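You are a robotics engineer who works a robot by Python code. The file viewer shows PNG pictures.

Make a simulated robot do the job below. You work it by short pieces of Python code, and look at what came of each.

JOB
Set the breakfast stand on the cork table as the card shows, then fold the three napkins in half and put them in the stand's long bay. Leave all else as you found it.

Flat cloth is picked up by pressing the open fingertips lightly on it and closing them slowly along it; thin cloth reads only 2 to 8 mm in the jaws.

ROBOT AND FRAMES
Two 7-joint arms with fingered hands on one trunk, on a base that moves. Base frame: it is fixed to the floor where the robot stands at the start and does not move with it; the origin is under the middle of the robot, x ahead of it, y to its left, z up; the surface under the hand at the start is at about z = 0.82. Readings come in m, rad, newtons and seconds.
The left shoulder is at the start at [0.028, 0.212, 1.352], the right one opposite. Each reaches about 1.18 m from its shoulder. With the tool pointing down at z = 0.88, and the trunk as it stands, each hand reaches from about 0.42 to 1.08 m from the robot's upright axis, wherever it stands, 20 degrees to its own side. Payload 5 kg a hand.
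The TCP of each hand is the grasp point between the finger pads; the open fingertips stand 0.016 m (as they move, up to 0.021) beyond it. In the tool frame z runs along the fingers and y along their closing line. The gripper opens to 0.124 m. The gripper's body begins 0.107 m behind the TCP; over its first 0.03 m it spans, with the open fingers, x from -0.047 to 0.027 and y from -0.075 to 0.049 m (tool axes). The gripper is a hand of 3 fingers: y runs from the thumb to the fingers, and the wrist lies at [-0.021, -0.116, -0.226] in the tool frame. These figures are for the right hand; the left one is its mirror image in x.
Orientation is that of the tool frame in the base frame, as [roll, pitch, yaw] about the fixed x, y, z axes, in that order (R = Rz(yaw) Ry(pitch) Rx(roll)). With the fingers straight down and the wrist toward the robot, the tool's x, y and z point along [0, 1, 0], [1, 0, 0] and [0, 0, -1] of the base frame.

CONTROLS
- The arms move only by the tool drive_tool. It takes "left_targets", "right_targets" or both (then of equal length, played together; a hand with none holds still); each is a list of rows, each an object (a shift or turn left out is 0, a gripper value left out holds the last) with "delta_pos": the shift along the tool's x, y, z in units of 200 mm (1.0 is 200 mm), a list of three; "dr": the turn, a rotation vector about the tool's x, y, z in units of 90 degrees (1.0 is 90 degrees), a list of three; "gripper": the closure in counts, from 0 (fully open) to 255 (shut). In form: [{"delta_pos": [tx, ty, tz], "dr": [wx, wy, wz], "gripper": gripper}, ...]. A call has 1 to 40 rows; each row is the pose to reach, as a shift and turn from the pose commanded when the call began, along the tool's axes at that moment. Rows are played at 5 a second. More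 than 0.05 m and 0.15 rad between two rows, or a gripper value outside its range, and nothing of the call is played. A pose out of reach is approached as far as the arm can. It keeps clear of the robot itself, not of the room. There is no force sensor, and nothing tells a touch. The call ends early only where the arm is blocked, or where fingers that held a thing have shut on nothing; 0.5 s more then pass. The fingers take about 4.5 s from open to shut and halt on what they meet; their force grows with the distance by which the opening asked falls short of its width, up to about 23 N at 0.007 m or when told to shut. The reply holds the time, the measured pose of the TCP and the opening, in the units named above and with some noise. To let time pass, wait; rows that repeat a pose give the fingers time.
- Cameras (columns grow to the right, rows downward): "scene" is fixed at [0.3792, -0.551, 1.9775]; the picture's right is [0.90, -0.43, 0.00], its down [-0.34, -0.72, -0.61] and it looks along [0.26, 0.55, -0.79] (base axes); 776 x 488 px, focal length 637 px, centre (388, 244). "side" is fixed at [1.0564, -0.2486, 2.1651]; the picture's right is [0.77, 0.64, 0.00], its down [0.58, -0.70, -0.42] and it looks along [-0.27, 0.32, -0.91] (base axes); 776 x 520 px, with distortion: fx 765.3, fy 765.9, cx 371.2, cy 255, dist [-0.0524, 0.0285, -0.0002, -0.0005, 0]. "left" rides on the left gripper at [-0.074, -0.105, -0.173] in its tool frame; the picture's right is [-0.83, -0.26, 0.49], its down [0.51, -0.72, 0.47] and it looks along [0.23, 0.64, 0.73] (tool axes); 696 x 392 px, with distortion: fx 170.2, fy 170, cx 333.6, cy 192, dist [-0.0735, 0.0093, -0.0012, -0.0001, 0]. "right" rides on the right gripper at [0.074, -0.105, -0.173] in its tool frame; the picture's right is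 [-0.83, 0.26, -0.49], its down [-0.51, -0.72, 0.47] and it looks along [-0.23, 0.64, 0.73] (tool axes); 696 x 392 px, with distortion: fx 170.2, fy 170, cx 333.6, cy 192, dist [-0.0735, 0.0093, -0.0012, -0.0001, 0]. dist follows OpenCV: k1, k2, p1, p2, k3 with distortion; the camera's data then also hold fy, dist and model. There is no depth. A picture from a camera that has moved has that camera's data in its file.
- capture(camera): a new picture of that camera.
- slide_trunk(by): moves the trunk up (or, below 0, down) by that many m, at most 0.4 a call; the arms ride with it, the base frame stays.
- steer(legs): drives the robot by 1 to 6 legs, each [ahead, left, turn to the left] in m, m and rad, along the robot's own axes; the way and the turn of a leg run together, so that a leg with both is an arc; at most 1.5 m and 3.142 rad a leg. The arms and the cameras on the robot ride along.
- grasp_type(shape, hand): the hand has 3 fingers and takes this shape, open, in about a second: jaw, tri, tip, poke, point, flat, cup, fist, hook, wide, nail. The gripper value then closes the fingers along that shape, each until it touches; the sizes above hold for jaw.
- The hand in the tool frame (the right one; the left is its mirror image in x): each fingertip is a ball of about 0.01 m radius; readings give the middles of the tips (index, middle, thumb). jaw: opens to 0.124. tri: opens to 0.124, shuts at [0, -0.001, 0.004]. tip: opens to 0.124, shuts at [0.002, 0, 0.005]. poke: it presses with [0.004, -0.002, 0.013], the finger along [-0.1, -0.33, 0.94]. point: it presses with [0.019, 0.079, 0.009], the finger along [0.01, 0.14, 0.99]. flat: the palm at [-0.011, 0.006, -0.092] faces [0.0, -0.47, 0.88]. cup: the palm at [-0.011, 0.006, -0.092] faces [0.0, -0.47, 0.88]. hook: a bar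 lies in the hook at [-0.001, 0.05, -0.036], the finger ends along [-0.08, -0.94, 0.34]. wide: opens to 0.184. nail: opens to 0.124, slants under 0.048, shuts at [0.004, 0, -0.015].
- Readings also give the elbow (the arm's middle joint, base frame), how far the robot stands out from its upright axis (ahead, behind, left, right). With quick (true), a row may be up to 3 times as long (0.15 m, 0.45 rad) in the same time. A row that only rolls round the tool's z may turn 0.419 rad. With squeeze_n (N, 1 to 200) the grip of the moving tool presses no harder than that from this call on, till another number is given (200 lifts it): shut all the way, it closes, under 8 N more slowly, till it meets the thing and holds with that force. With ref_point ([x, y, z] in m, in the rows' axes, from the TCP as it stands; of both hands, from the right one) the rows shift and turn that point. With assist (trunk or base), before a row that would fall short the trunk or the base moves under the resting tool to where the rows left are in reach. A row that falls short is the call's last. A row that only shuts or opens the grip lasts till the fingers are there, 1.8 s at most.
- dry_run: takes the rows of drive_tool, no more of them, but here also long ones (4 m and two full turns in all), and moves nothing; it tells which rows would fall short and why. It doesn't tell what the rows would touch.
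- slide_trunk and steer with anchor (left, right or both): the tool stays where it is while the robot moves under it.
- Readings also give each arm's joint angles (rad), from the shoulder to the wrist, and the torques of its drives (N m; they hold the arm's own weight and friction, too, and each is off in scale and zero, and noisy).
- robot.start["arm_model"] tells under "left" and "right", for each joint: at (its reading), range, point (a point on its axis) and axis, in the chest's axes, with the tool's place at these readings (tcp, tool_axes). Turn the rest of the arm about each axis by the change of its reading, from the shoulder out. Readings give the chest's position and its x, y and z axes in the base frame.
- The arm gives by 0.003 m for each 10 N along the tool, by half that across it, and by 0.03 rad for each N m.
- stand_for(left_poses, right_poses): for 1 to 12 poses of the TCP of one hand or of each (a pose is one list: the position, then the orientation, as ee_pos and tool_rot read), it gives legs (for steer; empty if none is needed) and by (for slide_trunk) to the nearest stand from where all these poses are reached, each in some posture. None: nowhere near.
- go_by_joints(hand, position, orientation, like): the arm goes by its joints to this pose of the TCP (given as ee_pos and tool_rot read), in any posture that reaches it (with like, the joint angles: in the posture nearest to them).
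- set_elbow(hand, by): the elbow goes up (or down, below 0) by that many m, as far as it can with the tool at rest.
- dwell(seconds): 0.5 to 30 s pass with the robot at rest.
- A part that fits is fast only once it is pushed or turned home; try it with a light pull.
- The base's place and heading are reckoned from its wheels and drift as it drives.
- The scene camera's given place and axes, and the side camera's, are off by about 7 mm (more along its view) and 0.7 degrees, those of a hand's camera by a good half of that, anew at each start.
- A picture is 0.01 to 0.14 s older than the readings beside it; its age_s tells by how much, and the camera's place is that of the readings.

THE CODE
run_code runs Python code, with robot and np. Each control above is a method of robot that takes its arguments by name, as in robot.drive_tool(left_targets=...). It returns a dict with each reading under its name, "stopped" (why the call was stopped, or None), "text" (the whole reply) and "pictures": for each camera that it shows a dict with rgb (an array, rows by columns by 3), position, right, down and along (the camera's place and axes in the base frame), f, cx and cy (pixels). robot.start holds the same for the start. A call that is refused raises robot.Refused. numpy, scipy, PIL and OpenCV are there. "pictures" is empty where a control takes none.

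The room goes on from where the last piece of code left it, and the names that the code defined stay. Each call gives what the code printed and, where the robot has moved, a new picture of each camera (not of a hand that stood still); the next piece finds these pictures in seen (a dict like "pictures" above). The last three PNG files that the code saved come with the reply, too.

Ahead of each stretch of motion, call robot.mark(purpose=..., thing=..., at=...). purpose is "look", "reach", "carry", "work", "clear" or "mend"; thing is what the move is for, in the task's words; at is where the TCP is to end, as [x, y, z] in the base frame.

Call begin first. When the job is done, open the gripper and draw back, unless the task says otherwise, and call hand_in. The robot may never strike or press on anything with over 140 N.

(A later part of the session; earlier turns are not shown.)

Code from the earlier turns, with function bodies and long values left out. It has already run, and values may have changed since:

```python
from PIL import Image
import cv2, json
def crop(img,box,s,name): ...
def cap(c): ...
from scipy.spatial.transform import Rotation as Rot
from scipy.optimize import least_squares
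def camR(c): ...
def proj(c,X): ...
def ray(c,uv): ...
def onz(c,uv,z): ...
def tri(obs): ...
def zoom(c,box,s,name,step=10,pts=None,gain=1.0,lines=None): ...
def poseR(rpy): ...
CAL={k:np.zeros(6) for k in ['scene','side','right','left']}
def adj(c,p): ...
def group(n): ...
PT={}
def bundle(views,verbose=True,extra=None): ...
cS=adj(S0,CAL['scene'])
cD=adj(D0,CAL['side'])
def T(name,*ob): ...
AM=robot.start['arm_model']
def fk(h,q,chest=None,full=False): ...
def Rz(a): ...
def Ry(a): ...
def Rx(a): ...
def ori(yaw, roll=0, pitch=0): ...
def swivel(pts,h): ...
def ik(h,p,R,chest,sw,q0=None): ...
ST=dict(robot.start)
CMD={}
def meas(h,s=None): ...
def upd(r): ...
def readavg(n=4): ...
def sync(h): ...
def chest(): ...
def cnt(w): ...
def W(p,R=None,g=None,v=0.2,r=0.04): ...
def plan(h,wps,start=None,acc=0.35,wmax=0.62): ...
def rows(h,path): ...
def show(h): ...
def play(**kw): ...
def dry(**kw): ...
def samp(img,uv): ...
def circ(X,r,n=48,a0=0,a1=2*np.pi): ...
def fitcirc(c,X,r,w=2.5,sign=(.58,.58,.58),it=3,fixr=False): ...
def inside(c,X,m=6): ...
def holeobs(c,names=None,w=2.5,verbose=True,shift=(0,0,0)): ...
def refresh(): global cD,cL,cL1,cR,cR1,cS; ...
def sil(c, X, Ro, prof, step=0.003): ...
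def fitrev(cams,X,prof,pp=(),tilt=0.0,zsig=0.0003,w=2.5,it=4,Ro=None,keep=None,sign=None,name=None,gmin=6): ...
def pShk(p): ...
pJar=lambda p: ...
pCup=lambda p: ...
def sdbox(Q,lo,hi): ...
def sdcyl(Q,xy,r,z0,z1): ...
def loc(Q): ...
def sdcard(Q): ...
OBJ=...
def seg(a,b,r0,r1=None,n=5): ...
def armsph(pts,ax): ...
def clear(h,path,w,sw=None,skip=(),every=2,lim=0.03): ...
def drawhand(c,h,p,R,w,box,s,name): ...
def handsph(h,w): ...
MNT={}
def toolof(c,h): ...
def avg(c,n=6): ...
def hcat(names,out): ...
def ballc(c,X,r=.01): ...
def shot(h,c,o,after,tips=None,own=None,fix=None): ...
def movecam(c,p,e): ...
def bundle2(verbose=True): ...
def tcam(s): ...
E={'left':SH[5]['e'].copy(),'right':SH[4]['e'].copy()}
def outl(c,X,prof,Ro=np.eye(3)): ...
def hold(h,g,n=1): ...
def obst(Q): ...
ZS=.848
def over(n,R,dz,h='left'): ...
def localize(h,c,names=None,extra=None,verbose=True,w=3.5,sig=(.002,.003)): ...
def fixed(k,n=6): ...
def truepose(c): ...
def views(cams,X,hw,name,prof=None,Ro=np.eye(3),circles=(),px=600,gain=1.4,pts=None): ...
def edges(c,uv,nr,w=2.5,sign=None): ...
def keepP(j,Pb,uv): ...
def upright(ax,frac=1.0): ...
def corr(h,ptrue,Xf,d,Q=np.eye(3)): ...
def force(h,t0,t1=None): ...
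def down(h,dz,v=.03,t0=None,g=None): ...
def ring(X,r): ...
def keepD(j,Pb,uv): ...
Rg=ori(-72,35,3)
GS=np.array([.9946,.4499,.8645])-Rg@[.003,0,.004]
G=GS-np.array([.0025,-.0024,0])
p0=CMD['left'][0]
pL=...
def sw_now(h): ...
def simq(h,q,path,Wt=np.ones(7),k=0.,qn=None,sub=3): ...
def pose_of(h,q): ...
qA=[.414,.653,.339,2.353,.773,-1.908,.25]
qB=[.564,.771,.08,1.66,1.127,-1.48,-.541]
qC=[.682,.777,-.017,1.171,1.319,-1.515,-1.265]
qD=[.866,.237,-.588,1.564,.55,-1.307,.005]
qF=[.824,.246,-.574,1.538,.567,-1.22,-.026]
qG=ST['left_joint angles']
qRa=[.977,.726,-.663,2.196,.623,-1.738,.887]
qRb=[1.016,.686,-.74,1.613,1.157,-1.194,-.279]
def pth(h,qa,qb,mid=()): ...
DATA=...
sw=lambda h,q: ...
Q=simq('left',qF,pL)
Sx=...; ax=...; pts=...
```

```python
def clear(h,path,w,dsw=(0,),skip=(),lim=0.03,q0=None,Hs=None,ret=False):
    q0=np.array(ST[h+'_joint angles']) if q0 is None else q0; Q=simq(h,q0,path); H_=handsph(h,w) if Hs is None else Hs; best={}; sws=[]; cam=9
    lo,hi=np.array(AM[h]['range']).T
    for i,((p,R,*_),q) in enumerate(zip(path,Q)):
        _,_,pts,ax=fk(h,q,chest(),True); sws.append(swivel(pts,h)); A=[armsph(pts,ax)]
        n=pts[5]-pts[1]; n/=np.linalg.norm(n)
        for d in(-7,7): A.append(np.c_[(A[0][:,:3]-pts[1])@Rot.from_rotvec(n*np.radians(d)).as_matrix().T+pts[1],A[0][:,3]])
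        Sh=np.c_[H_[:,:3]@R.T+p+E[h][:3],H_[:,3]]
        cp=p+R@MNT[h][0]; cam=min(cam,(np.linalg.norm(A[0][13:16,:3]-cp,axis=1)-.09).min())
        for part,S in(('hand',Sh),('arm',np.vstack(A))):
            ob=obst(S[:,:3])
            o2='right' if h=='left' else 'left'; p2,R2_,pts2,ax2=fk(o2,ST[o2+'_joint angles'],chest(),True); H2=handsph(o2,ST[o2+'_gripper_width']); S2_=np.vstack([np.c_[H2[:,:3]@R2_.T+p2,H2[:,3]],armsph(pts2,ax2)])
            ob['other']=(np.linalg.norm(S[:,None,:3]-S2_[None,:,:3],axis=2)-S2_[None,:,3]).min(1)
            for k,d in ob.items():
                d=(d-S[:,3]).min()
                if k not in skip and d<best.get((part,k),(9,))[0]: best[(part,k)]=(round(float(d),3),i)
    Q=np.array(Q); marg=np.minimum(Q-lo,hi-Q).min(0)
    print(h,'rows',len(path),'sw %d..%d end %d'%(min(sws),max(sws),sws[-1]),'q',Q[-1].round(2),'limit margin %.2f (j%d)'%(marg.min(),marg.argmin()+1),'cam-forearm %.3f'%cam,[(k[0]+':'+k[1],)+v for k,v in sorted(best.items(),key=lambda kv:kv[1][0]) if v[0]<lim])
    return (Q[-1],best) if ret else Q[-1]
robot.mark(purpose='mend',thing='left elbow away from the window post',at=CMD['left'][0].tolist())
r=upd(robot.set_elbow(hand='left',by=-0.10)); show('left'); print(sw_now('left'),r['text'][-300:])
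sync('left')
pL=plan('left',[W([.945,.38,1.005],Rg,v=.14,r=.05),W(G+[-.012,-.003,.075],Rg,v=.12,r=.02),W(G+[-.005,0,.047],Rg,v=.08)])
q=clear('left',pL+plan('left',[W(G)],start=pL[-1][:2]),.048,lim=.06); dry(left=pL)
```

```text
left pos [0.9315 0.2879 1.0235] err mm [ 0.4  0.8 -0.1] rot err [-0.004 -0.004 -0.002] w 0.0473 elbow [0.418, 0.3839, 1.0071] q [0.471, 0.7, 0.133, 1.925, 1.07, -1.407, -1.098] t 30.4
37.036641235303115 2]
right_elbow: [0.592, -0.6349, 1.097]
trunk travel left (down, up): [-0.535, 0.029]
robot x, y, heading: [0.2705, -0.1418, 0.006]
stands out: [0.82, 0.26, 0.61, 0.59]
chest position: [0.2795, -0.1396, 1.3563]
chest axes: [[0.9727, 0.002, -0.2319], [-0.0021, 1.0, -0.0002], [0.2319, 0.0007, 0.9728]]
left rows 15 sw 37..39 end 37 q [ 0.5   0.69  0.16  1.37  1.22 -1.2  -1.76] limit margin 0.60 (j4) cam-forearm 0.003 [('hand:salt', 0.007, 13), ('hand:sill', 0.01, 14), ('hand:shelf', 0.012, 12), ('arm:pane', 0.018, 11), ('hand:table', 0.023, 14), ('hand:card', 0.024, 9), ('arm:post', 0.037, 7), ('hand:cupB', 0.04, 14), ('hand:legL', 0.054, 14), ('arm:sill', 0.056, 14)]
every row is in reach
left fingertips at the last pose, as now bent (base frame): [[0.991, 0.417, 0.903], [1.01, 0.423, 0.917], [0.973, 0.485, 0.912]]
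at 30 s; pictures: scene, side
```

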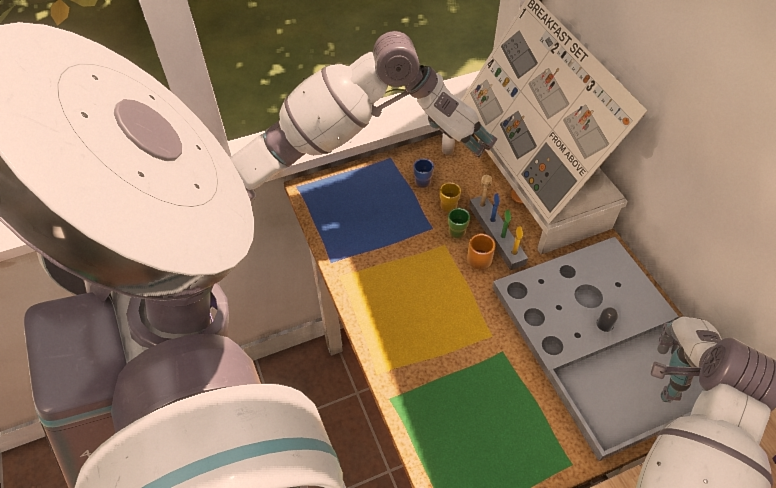

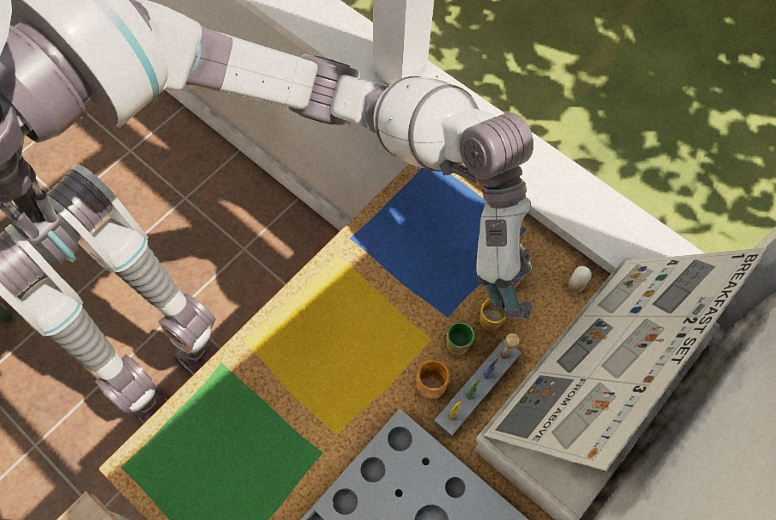

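```python
def camgap(h,q):
    p,R,pts,ax=fk(h,q,chest(),True); A=armsph(pts,ax); return round((np.linalg.norm(A[13:16,:3]-(p+R@MNT[h][0]),axis=1)-.09).min(),3)
print('pepper pose',camgap('left',qC),'blocked pose',camgap('left',qG),'now',camgap('left',ST['left_joint angles']),[camgap('left',q) for q in simq('left',ST['left_joint angles'],pL)])
ZT=.823
X0,X1,Y0,Y1=.54,1.24,-.42,.54
def ortho(c,z=ZT,res=.001,box=(X0,X1,Y0,Y1)):
    xs=np.arange(box[1],box[0],-res); ys=np.arange(box[3],box[2],-res); XX,YY=np.meshgrid(xs,ys,indexing='ij')
    Pw=np.stack([XX.ravel(),YY.ravel(),np.full(XX.size,z)],1); q=(Pw-c['position'])@camR(c).T; ok=(q[:,2]>.02)&((q[:,0]**2+q[:,1]**2)/q[:,2]**2<(9 if c['f']<300 else 1))
    uv=proj(c,Pw); uv[~ok]=-50; uv=uv.reshape(*XX.shape,2).astype(np.float32)
    return cv2.remap(c['rgb'],uv[...,0],uv[...,1],cv2.INTER_CUBIC,borderValue=0)
def corkmask(im):
    hsv=cv2.cvtColor(cv2.GaussianBlur(im,(0,0),1.5),cv2.COLOR_RGB2HSV).astype(int); return (hsv[...,0]>=9)&(hsv[...,0]<=21)&(hsv[...,1]>75)&(hsv[...,1]<185)&(hsv[...,2]>45)&(hsv[...,2]<235)
def bp(im):
    g=np.log(im.astype(np.float32).sum(2)+10); g=cv2.GaussianBlur(g,(0,0),1.2)-cv2.GaussianBlur(g,(0,0),4); return np.clip(g,-.1,.1)
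REF=[]
for c in(cD,cS):
    o=ortho(c); REF.append((o,bp(o),corkmask(o)))
def corkobs(c,rad=8,hp=13,maxd=.55):
    o=ortho(c); b=bp(o); m=corkmask(o); out=[]
    for i in range(hp+rad,o.shape[0]-hp-rad,14):
        for j in range(hp+rad,o.shape[1]-hp-rad,14):
            Xw=np.array([X1-i*.001,Y1-j*.001,ZT]); sl=np.s_[i-hp:i+hp+1,j-hp:j+hp+1]
            if np.linalg.norm(Xw-c['position'])>maxd or m[sl].mean()<.97: continue
            for _,rb,rm in REF:
                if rm[sl].mean()<.97: continue
                cc=cv2.matchTemplate(b[i-hp-rad:i+hp+rad+1,j-hp-rad:j+hp+rad+1],rb[sl],cv2.TM_CCOEFF_NORMED); a,k=np.unravel_index(cc.argmax(),cc.shape)
                if cc.max()>.6 and 0<a<2*rad and 0<k<2*rad:
                    da=.5*(cc[a-1,k]-cc[a+1,k])/(cc[a-1,k]-2*cc[a,k]+cc[a+1,k]); dk=.5*(cc[a,k-1]-cc[a,k+1])/(cc[a,k-1]-2*cc[a,k]+cc[a,k+1])
                    out.append((Xw,proj(c,Xw-[(a+da-rad)*.001,(k+dk-rad)*.001,0])[0]))
                break
    return out
def localize(h,c,names=(),verbose=False,w=3.5,sig=(.003,.004),cork=True):
    e=E[h].copy(); p=c['tcp']; mk=lambda e:adj(movecam(c,p,e),CAL[h])
    for it in range(2):
        cc=mk(e); o=holeobs(cc,list(names),w if it==0 else 2,verbose=verbose and it==1) if len(names) else {}
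        ck=corkobs(cc,8 if it==0 else 3) if cork else []
        X=np.array([PT[k] for k in o]+[a for a,b in ck]); uv=np.array(list(o.values())+[b for a,b in ck]); sg=np.array([.2]*len(o)+[.5]*len(ck))[:,None]
        if len(X)==0: break
        s=least_squares(lambda x:np.r_[((proj(mk(x),X)-uv)/sg).ravel(),(x-E[h])/np.repeat(sig,3)],e,loss='cauchy',f_scale=2 if it==0 else 1,x_scale=.001); e=s.x
    cc=mk(e)
    if len(X):
        rs=np.linalg.norm(proj(cc,X)-uv,axis=1); print(h,'e',e,'holes',len(o),rs[:len(o)].round(2),'cork',len(ck),np.median(rs[len(o):]).round(2) if ck else '')
    cc['e']=e; cc['o']=o; cc['ck']=ck; return cc
cl=localize('left',avg('left',10),['hB','hY','hG','hJ'])
cr=localize('right',avg('right',10),['hB','hY','hG','sB','sY','sG','hS','hJ','hD'])
cl4=cl
Image.fromarray(np.hstack([REF[0][0],ortho(cl)])).save('a.png')
zoom(cl,(330,110,480,350),5,'b.png',gain=1.5)
```

```text
pepper pose -0.012 blocked pose 0.039 now 0.004 [np.float64(0.003), np.float64(0.003), np.float64(0.004), np.float64(0.006), np.float64(0.009), np.float64(0.011), np.float64(0.014), np.float64(0.017), np.float64(0.02), np.float64(0.022), np.float64(0.024)]
left e [ 0.0025 -0.0023  0.0014 -0.0011 -0.0018  0.0011] holes 4 [0.27 0.2  0.19 0.08] cork 177 0.19
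right e [-0.0041  0.0056  0.0004  0.0027  0.0049 -0.0058] holes 9 [0.19 0.22 0.07 0.18 0.12 0.07 0.11 0.04 0.15] cork 59 0.13
at 30 s; pictures: a.png, b.png
```

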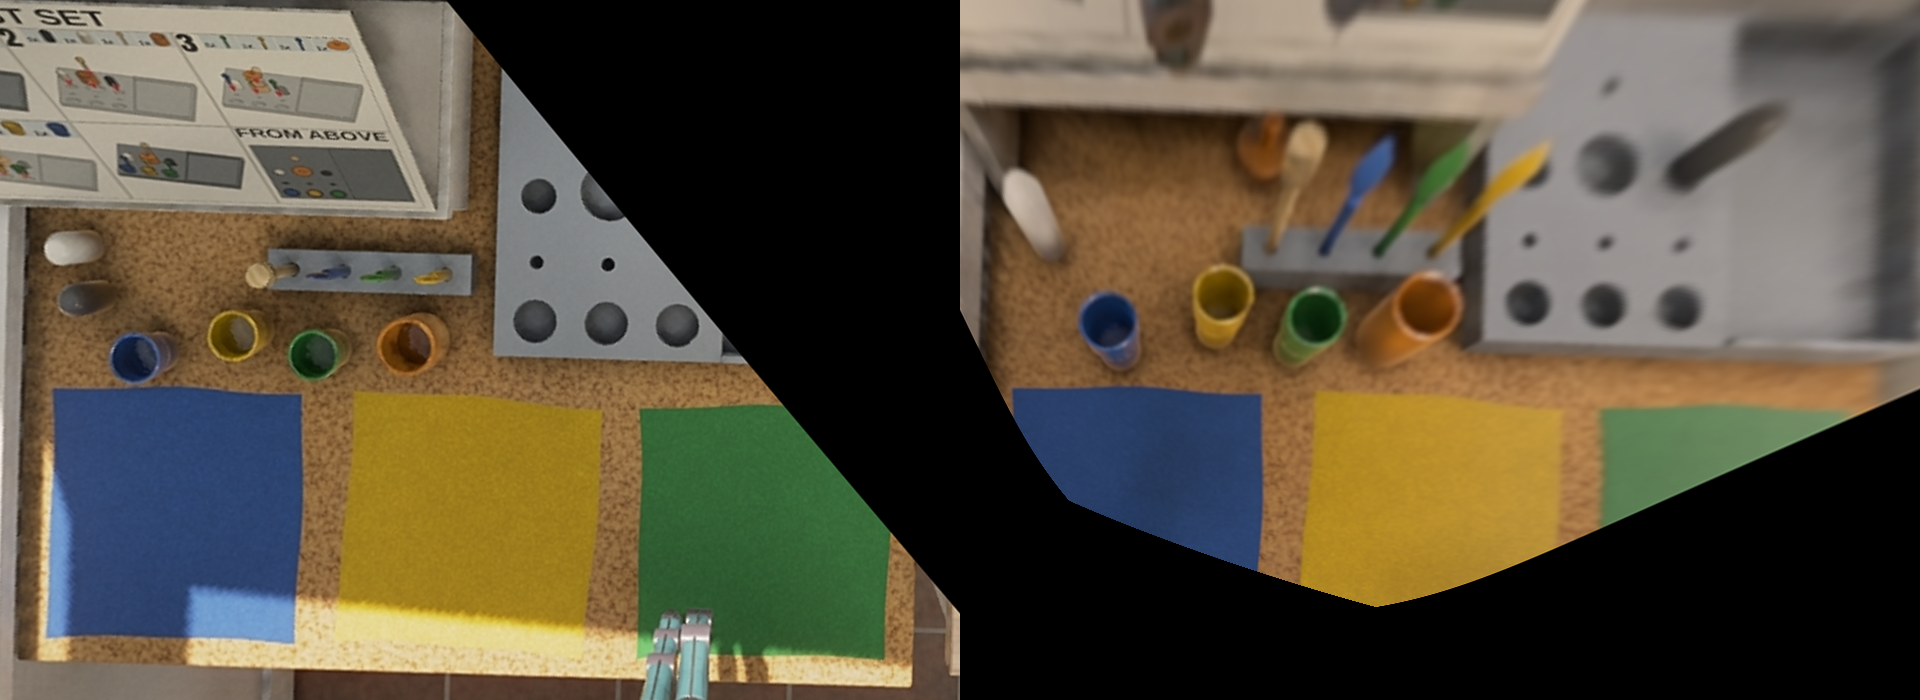

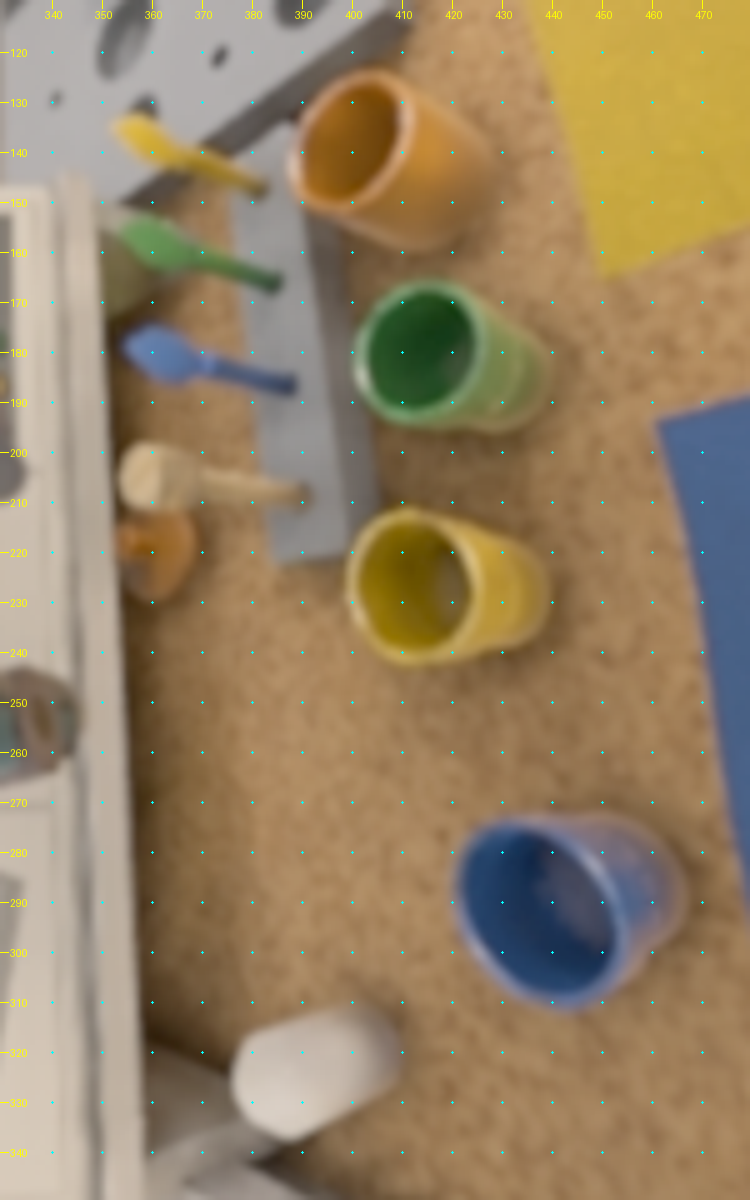

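```python
E['left']=cl['e'].copy()
robot.mark(purpose='reach',thing='salt shaker',at=G.tolist())
r=play(left=pL); print(ST['chest position'],sw_now('left'))
cl=localize('left',avg('left',10)); cl5=cl
p,R=truepose(cl); print('true',p,'want',GS)
tp=cl['tips']@R.T+p
cs=fixed('scene'); cd=fixed('side')
Xs=np.array([.9946,.4499,.823])
views([cl,cs,cd],Xs+[0,0,.06],.07,'a.png',(Xs,pShk((.016,.067))),pts=tp)
zoom(cl,(290,110,470,330),5,'b.png',gain=1.5)
```

```text
left pos [0.9831 0.4495 0.9139] err mm [ 0.5 -1.1  0.8] rot err [ 0.002 -0.004  0.005] w 0.0473 elbow [0.423, 0.3959, 1.021] q [0.494, 0.731, 0.169, 1.449, 1.232, -1.237, -1.682] t 33.8
[0.2794, -0.1399, 1.3568] 38.73070374408982
left e [ 0.002  -0.0022  0.001   0.0003  0.0015  0.0007] holes 0 [] cork 95 0.17
true [0.9851 0.4477 0.9147] want [0.9901 0.4482 0.8661]
at 34 s; pictures: scene, left, side, a.png, b.png
```

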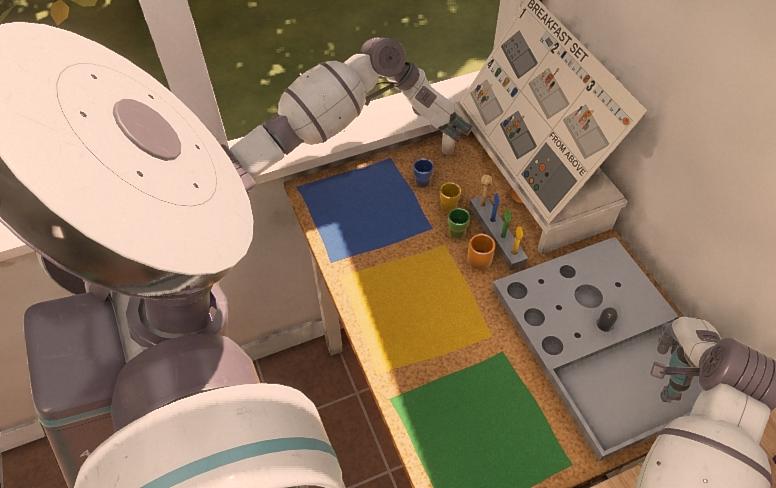

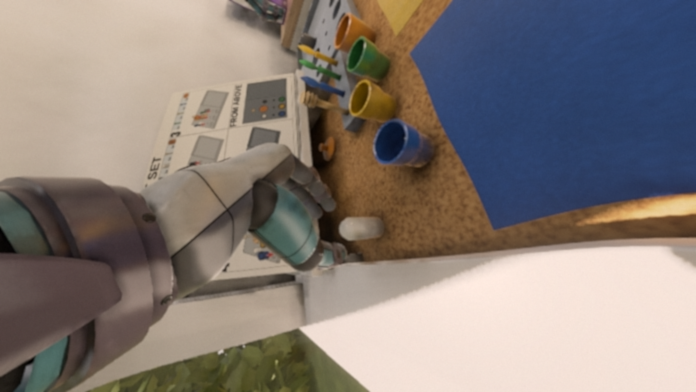

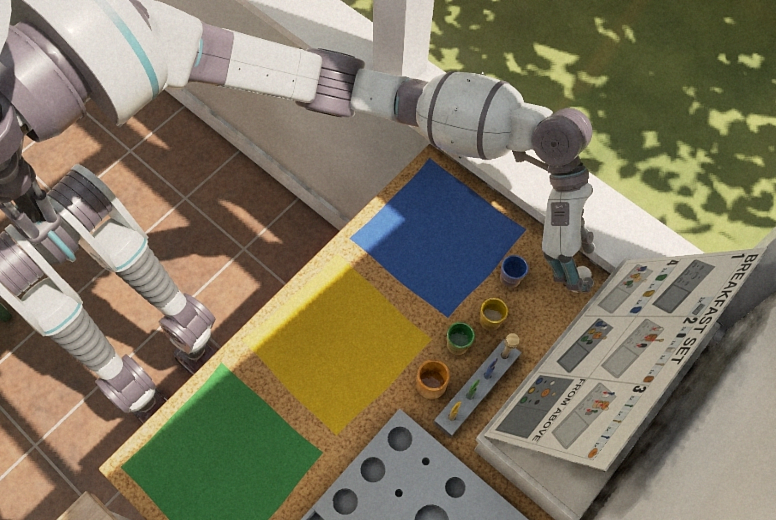

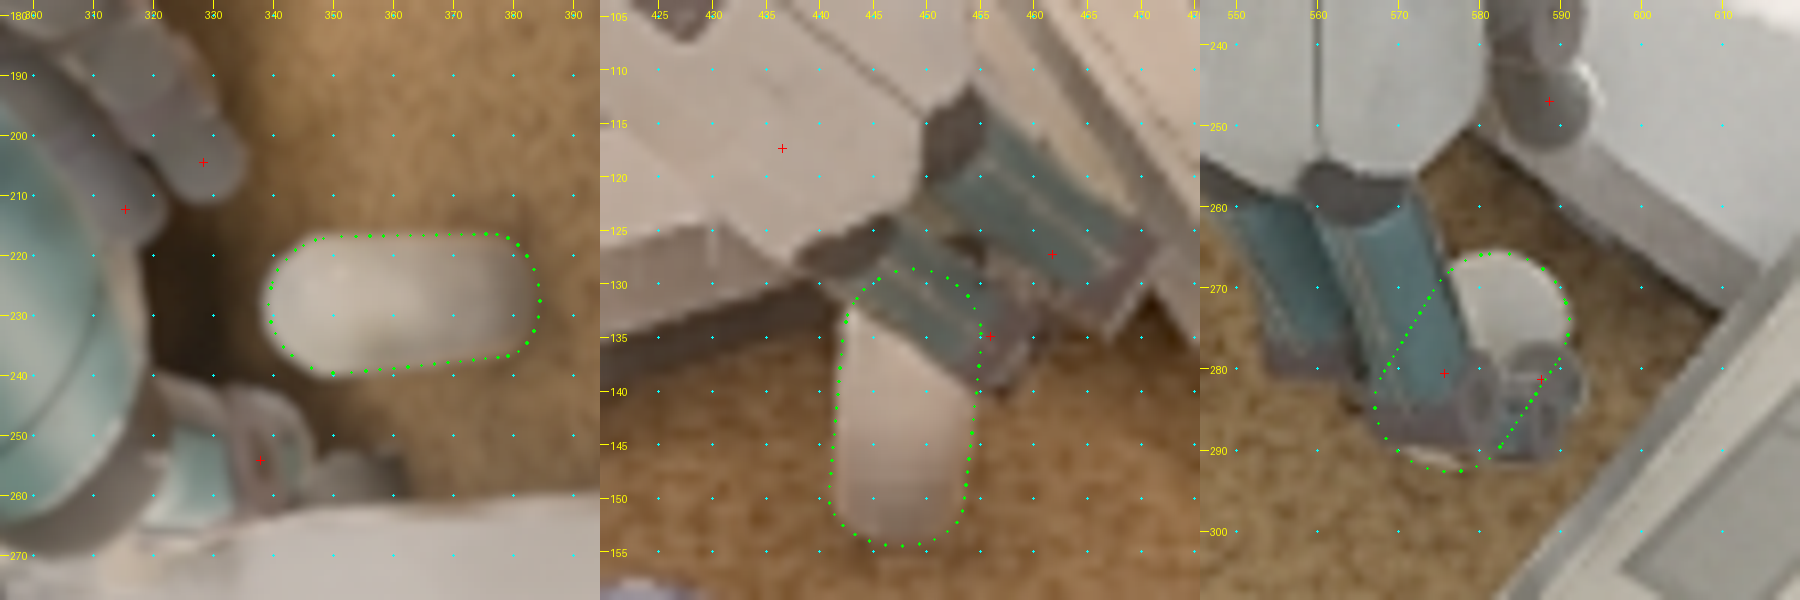

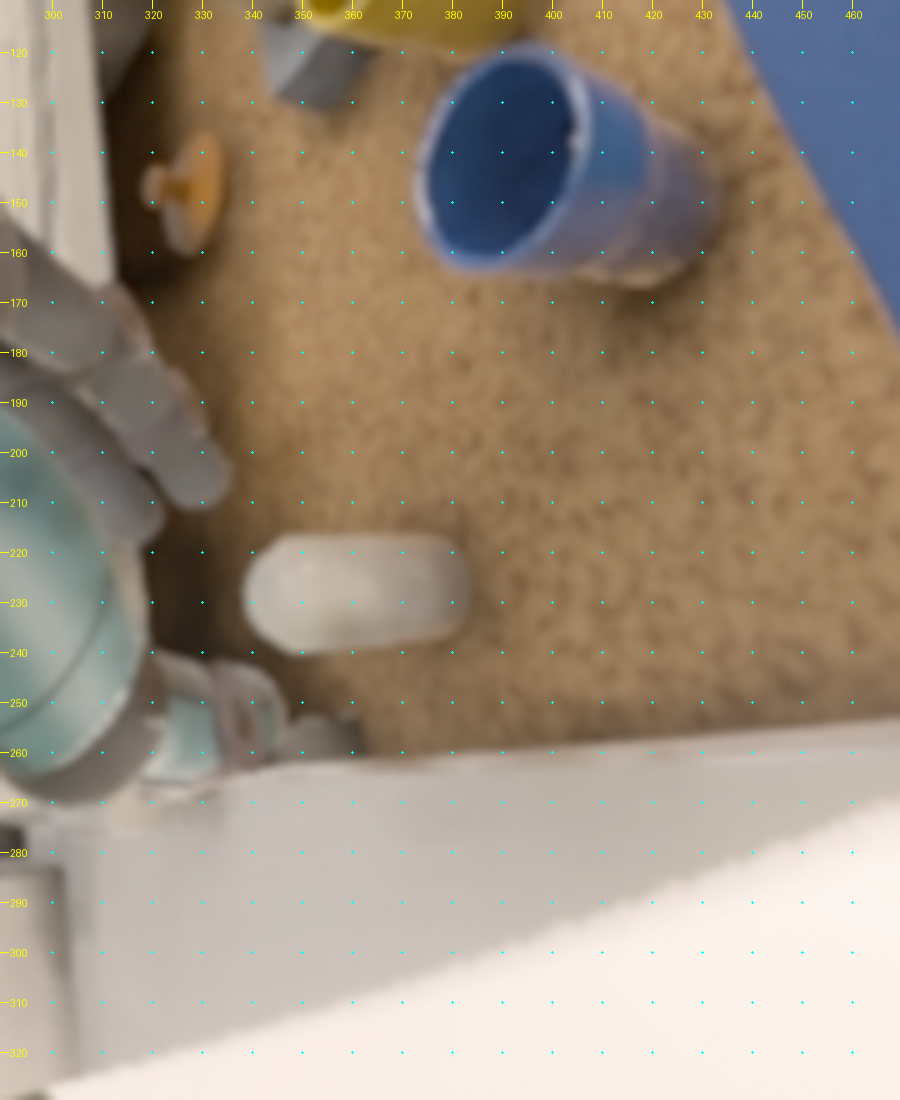

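```python
def goto_true(h,c,ptrue):
    # commanded position that brings the true TCP to ptrue, from the last localisation c
    return CMD[h][0]+np.array(ptrue)-truepose(c)[0]
E['left']=cl['e'].copy(); t0=ST['left_joint torques']
G=goto_true('left',cl,GS)
pL=plan('left',[W(G+[0,0,.022],v=.06,r=.01),W(G,v=.05)]); pL+=[(G,CMD['left'][1],255)]*2
r=play(left=pL,squeeze_n=12); print(force('left',t0),ST['left_fingertips'])
cl=localize('left',avg('left',10)); cs=fixed('scene'); cd=fixed('side'); p,R=truepose(cl); tp=cl['tips']@R.T+p; print(tp-Xs)
views([cl,cs,cd],Xs+[0,0,.04],.06,'a.png',(Xs,pShk((.016,.067))),pts=tp)
HELD=dict(off=R.T@(Xs-p),Ro=R.T.copy()); E['left']=cl['e'].copy(); OBJ.pop('salt',None)
ES=np.array([.0003,-.0028,.0034,.003,-.002,.001])
for yaw in(-72,-55):
    Rp=ori(yaw,35,3); H1=np.array([*PT['hS'][:2],ZS+.006])-Rp@HELD['off']-ES[:3]; p0=CMD['left'][0]
    pL=plan('left',[W(p0+[-.006,-.004,.06],v=.1,r=.03),W([.95,.36,1.015],v=.16,r=.08),W([.97,.08,1.02],Rp,r=.08),W(H1+[0,0,.05],Rp,v=.15,r=.03),W(H1,v=.06)])
    clear('left',pL+plan('left',[W(H1-[0,0,.024])],start=pL[-1][:2]),.025,lim=.06)
```

```text
left pos [0.9878 0.4504 0.8646] err mm [ 0.1 -0.8  0.2] rot err [ 0.001 -0.005  0.004] w 0.0228 elbow [0.4259, 0.3801, 1.0081] q [0.492, 0.688, 0.161, 1.368, 1.22, -1.194, -1.763] t 37.4
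[-0.2  0.7 -0.4] [[-0.0073, 0.0217, 0.0049], [0.0162, 0.0208, 0.0051], [-0.0007, -0.0228, 0.0045]]
left e [ 0.0016 -0.0025  0.0013  0.0012  0.0026  0.0011] holes 0 [] cork 67 0.2
[[-0.0006 -0.0224  0.0335]
 [ 0.0174 -0.0155  0.0469]
 [-0.011   0.0209  0.0396]]
left rows 27 sw 27..38 end 27 q [ 0.62  0.33 -0.36  1.7   0.58 -1.12 -1.05] limit margin 0.51 (j4) cam-forearm 0.006 [('hand:stand', 0.003, 26), ('hand:shelf', 0.017, 1), ('arm:pane', 0.018, 0), ('hand:sill', 0.021, 0), ('hand:table', 0.028, 26), ('hand:card', 0.029, 2), ('hand:spY', 0.04, 16), ('hand:legR', 0.042, 26), ('hand:cupB', 0.044, 0), ('arm:post', 0.044, 4), ('hand:legL', 0.051, 0), ('arm:table', 0.054, 21), ('hand:spB', 0.056, 10), ('hand:pep', 0.056, 26), ('hand:rack', 0.057, 26), ('hand:spG', 0.057, 12), ('hand:dip', 0.058, 9), ('arm:sill', 0.059, 0)]
left rows 27 sw 24..38 end 24 q [ 0.61  0.27 -0.39  1.72  0.26 -1.15 -0.7 ] limit margin 0.47 (j4) cam-forearm 0.007 [('hand:stand', 0.003, 26), ('hand:shelf', 0.017, 1), ('arm:pane', 0.018, 0), ('hand:sill', 0.021, 0), ('hand:table', 0.028, 26), ('hand:card', 0.029, 2), ('hand:spY', 0.039, 16), ('hand:cupB', 0.044, 0), ('arm:post', 0.044, 4), ('hand:legR', 0.046, 26), ('arm:table', 0.048, 26), ('hand:legL', 0.051, 0), ('hand:rack', 0.056, 26), ('hand:spB', 0.056, 10), ('hand:spG', 0.057, 12), ('hand:dip', 0.058, 9), ('hand:pep', 0.058, 26), ('arm:sill', 0.059, 0)]
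at 37 s; pictures: scene, left, side, a.png
```

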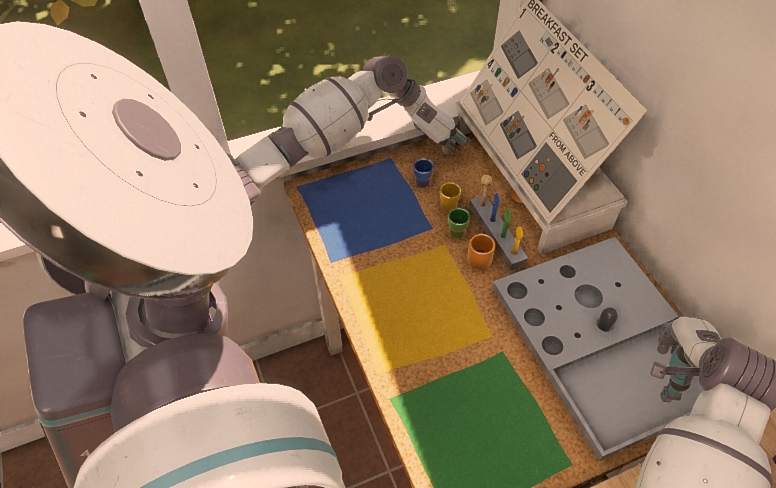

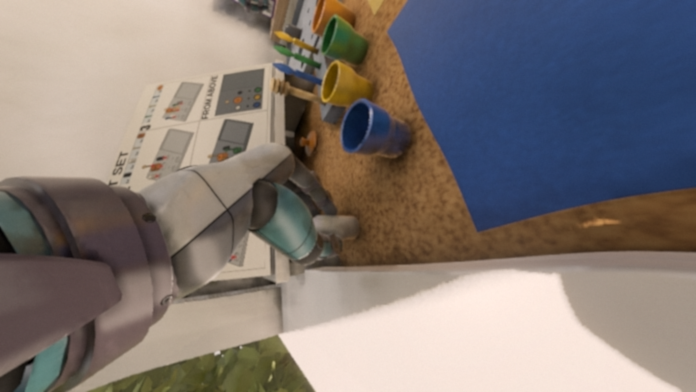

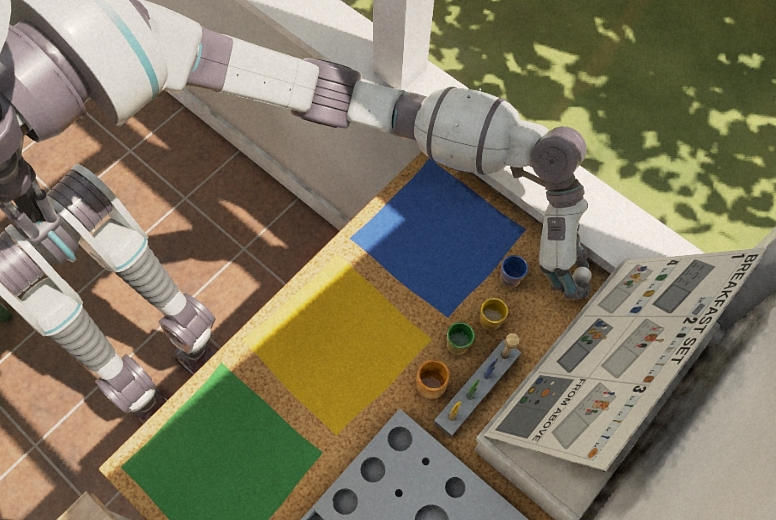

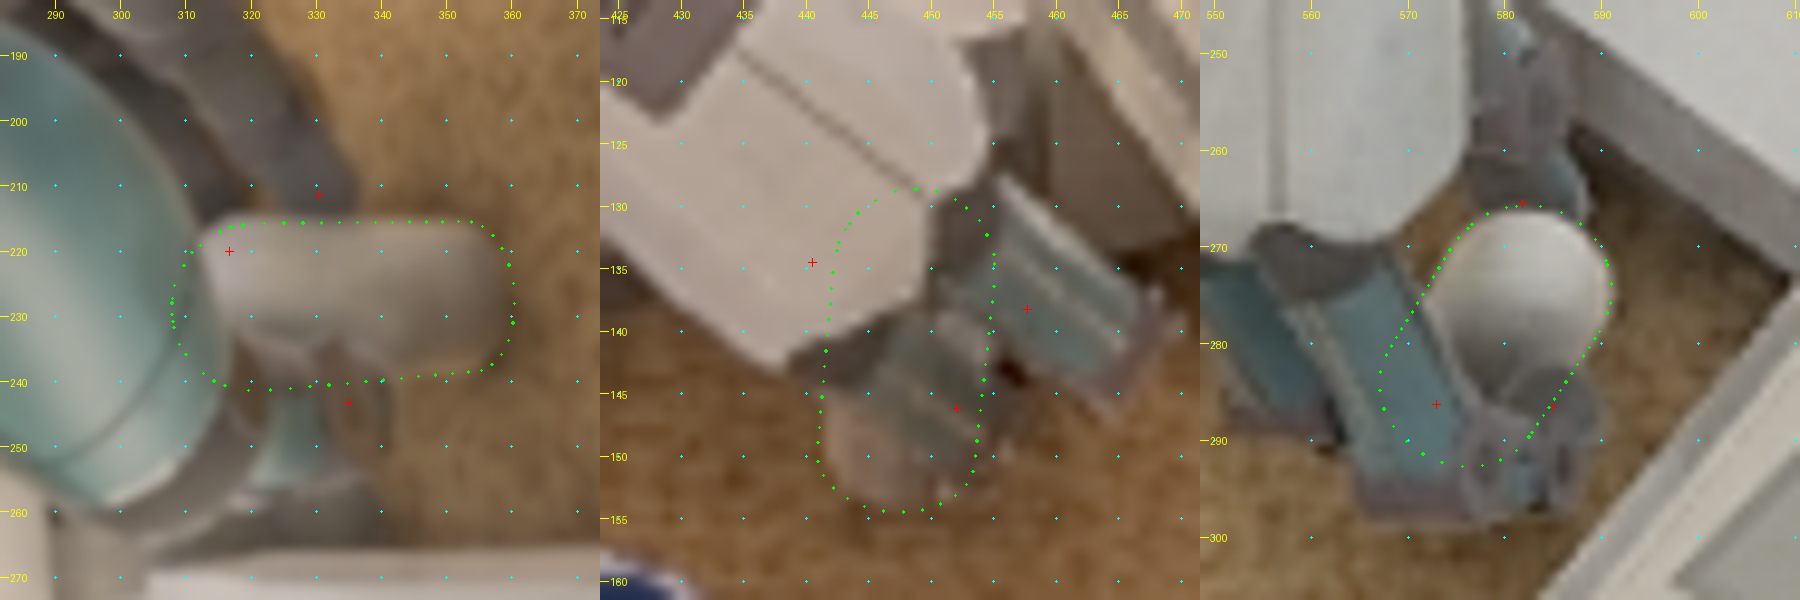

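```python
HELD['off']=R.T@(Xs+[.0005,-.0012,0]-p)
Rp=ori(-70,35,3); H1=np.array([*PT['hS'][:2],ZS+.006])-Rp@HELD['off']-ES[:3]; p0=CMD['left'][0]
pL=plan('left',[W(p0+[-.006,-.004,.06],v=.1,r=.03),W([.95,.36,1.015],v=.16,r=.08),W([.97,.08,1.02],Rp,r=.08),W(H1+[0,0,.05],Rp,v=.15,r=.03),W(H1,v=.06)])
robot.mark(purpose='carry',thing='salt shaker',at=H1.tolist())
r=play(left=pL); print(sw_now('left'))
E['left']=ES.copy()
cl=localize('left',avg('left',10),['hB','hY','hG','sB','sY','sG'],verbose=True); cr=localize('right',avg('right',10),['hB','hY','hG','sY','sG','hJ','hD'],cork=False); cs=fixed('scene'); cd=fixed('side')
p,R=truepose(cl); X=p+R@HELD['off']; Ro=R@HELD['Ro']; print(X,PT['hS'])
views([cl,cr,cs,cd],X+[0,0,.02],.055,'a.png',(X,pShk((.016,.067))),Ro,circles=[(PT['hS'],.0175)],px=500)
views([cl,cr,cs,cd],X+[0,0,.02],.055,'b.png',px=500)
```

```text
left pos [ 1.0403 -0.0011  0.8928] err mm [ 1.6 -0.8 -0.5] rot err [ 0.001 -0.001 -0.002] w 0.0232 elbow [0.5089, 0.2119, 0.944] q [0.637, 0.321, -0.351, 1.733, 0.543, -1.169, -0.998] t 42.5
26.352655318770378
  hB [ 0.4 -0.3] 21.1 0.16;  hY [ 0.3 -0.5] 20.9 0.08;  hG [ 0.3 -0.6] 20.8 0.08;  sB [ 0.4 -0.3] 6.1 0.04;  sY [ 0.4 -0.6] 6.0 0.07;  sG [ 0.2 -0.5] 5.6 0.11;
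left e [ 0.001  -0.0034  0.0028  0.0002 -0.0002 -0.0014] holes 6 [0.63 0.43 0.34 0.24 0.22 0.04] cork 55 0.39
right e [-0.0042  0.006   0.0004  0.0024  0.0009 -0.0046] holes 7 [0.07 0.03 0.11 0.05 0.02 0.05 0.12] cork 0 
[ 1.0469 -0.0035  0.853 ] [ 1.0444 -0.0029  0.8482]
at 43 s; pictures: scene, left, side, a.png, b.png
```

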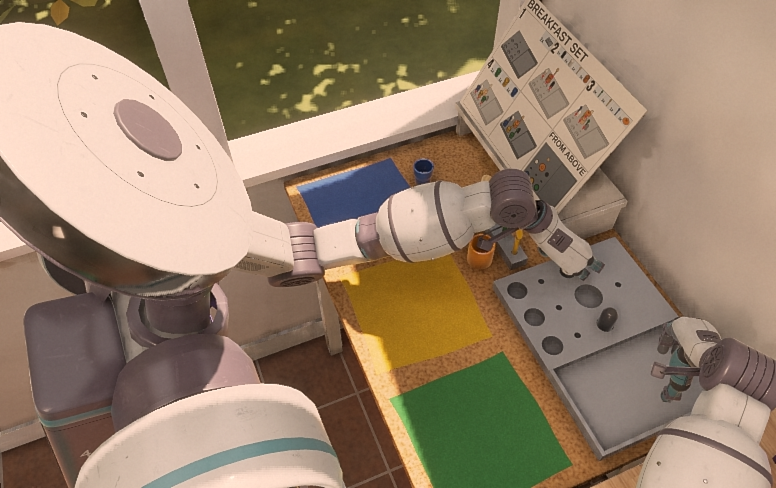

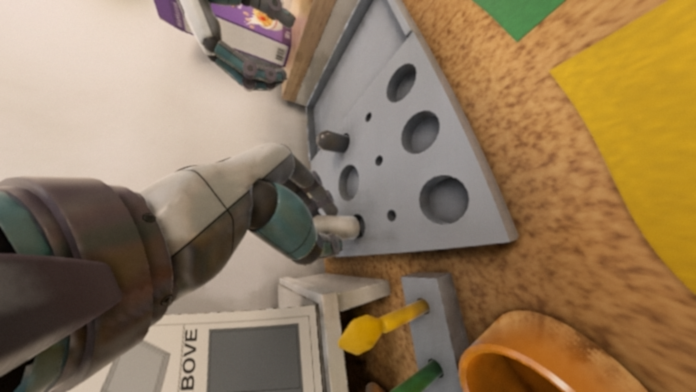

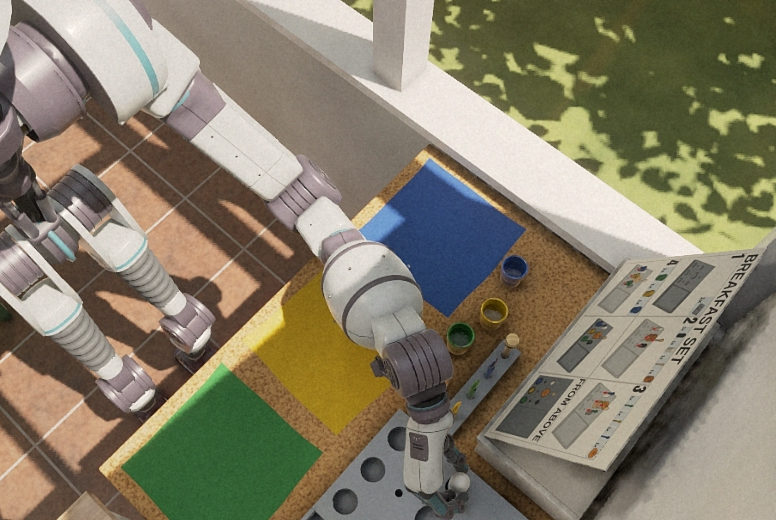

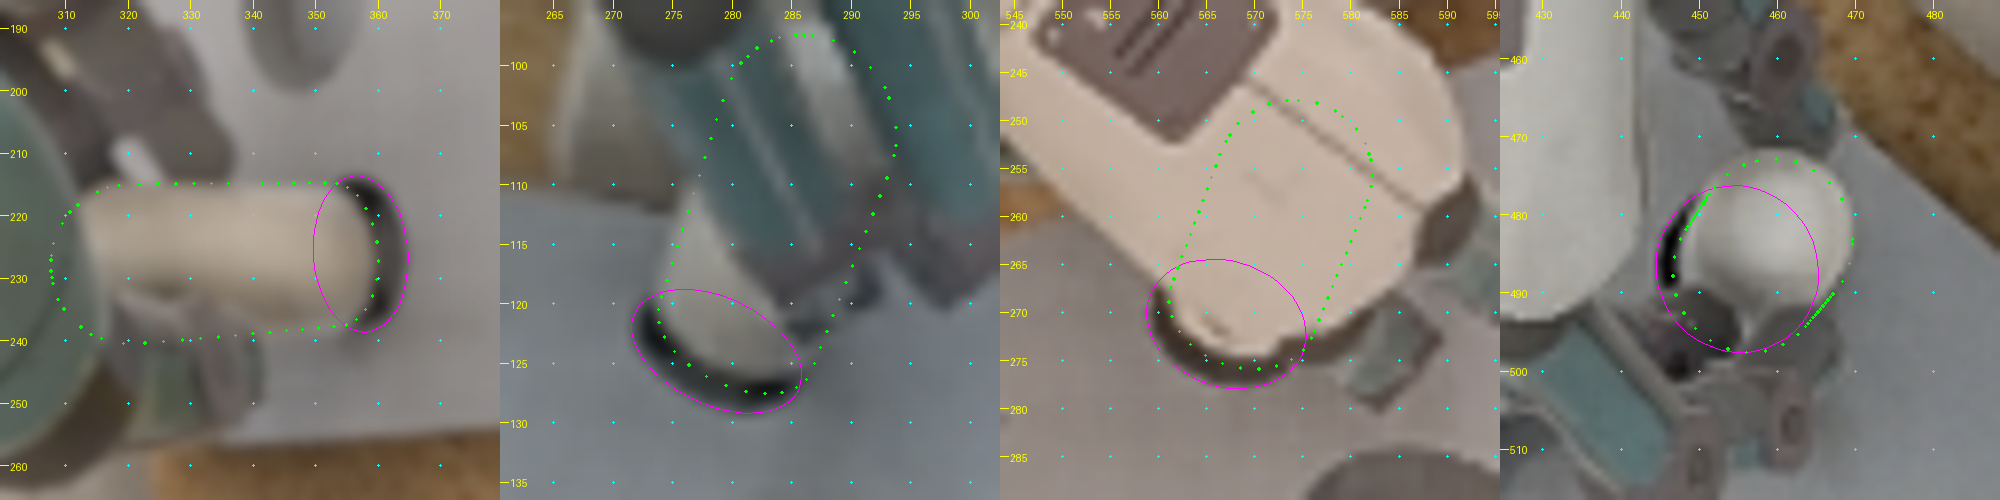

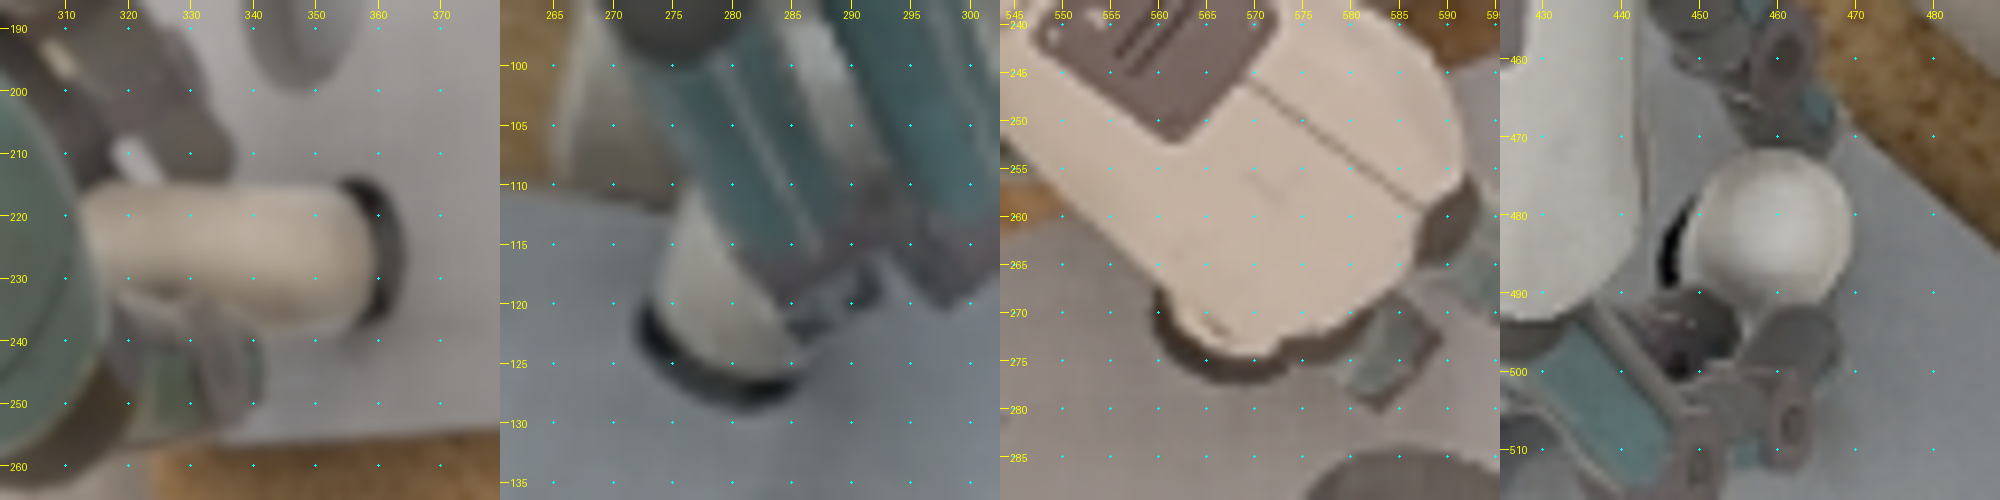

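```python
cl=localize('left',cl,['hB','hY','hG','sB','sY','sG'],cork=False) if False else localize('left',avg('left',10),['hB','hY','hG','sB','sY','sG'],cork=False)
p,R=truepose(cl)
def keepS(j,Pb,uv):
    foot=Pb[:,2]<1e-4
    if j==0: return foot|((uv[:,1]<222)&(uv[:,0]>325))|((uv[:,1]>230)&(uv[:,0]>345))
    if j==1: return (foot&(uv[:,0]<285))|((uv[:,0]<278)&(uv[:,1]>111))
    return ((Pb[:,2]>.05)&(uv[:,1]<488))|((uv[:,0]<450)&(uv[:,1]<488))
Xf,Ro,_=fitrev([cl,cr,cd],p+R@HELD['off'],pShk((.016,.067)),Ro=R@HELD['Ro'],tilt=.04,zsig=.002,w=1.6,keep=keepS,sign=(-.58,-.58,-.58),name='a.png')
print(((PT['hS']-Xf)*1000).round(1))
```

```text
left e [ 0.0004 -0.003   0.0033  0.0012 -0.0031 -0.0002] holes 6 [0.03 0.1  0.02 0.08 0.06 0.11] cork 0 
fit [ 1.0465 -0.0018  0.8555] axis [-0.0227 -0.0155  0.9996] shape [] med res [(34, np.float64(0.17)), (21, np.float64(0.13)), (37, np.float64(0.08))]
[-2.1 -1.1 -7.3]
at 43 s; pictures: a.png
```

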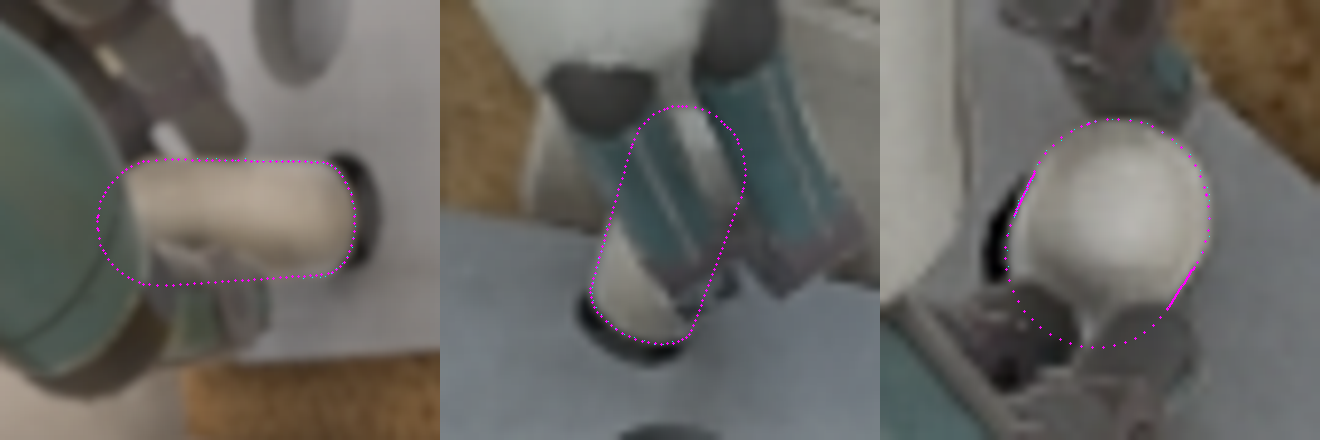

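```python
def insert(h,ptrue,Xf,target,ax,depth=.0168,first=.005,frac=.8,v=.03,flim=2.5):
    """shift the foot Xf over target, set it upright, lower it; returns the force seen"""
    t0=ST[h+'_joint torques']; d=np.array(target)-Xf; up=-d[2]
    p1,R1_=corr(h,ptrue,Xf,[d[0],d[1],-max(up-.004,0)],upright(ax,frac)); zrim=CMD[h][0][2]+(p1[2]-CMD[h][0][2])-min(up,.004)
    play(**{h:plan(h,[W(p1,R1_,v=.04,r=.002),W([p1[0],p1[1],zrim-first],v=.025)])}); F=force(h,t0); print('   F at entry',F)
    if F[2]>flim: print('   RESTS ON THE RIM?'); return t0,F,False
    F=down(h,depth-first+.001,v=v,t0=t0); return t0,F,True
t0,F,ok=insert('left',p,Xf,PT['hS'],Ro[:,2])
if ok and F[2]<2: F=down('left',.002,t0=t0)
cl=localize('left',avg('left',10),['hB','hY','hG','sB','sY','sG'],cork=False); cd=fixed('side')
Xn=np.array([*PT['hS'][:2],.8312])
views([cl,cd],Xn+[0,0,.03],.055,'a.png',(Xn,pShk((.016,.067))),circles=[(PT['hS'],.0175)],px=500)
```

```text
left pos [ 1.0388 -0.0017  0.8804] err mm [ 1.5 -0.8 -0.7] rot err [-0.002 -0.     0.002] w 0.0218 elbow [0.5071, 0.2108, 0.9431] q [0.632, 0.319, -0.349, 1.714, 0.555, -1.159, -0.995] t 43.7
   F at entry [ 0.7 -0.  -0.1]
left pos [ 1.0385 -0.0014  0.869 ] err mm [ 1.2 -0.5  0.7] rot err [-0.002 -0.     0.002] w 0.0221 elbow [0.503, 0.2102, 0.941] q [0.623, 0.318, -0.354, 1.698, 0.553, -1.136, -1.004] t 44.7
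   F [-0.6  0.7  3.1] [[-0.0089, 0.022, 0.0046], [0.0156, 0.0206, 0.0051], [0.0007, -0.0236, 0.0042]]
left e [ 0.0003 -0.003   0.0036  0.0004 -0.0042 -0.0008] holes 6 [0.02 0.09 0.03 0.05 0.04 0.14] cork 0
at 45 s; pictures: scene, left, side, a.png
```

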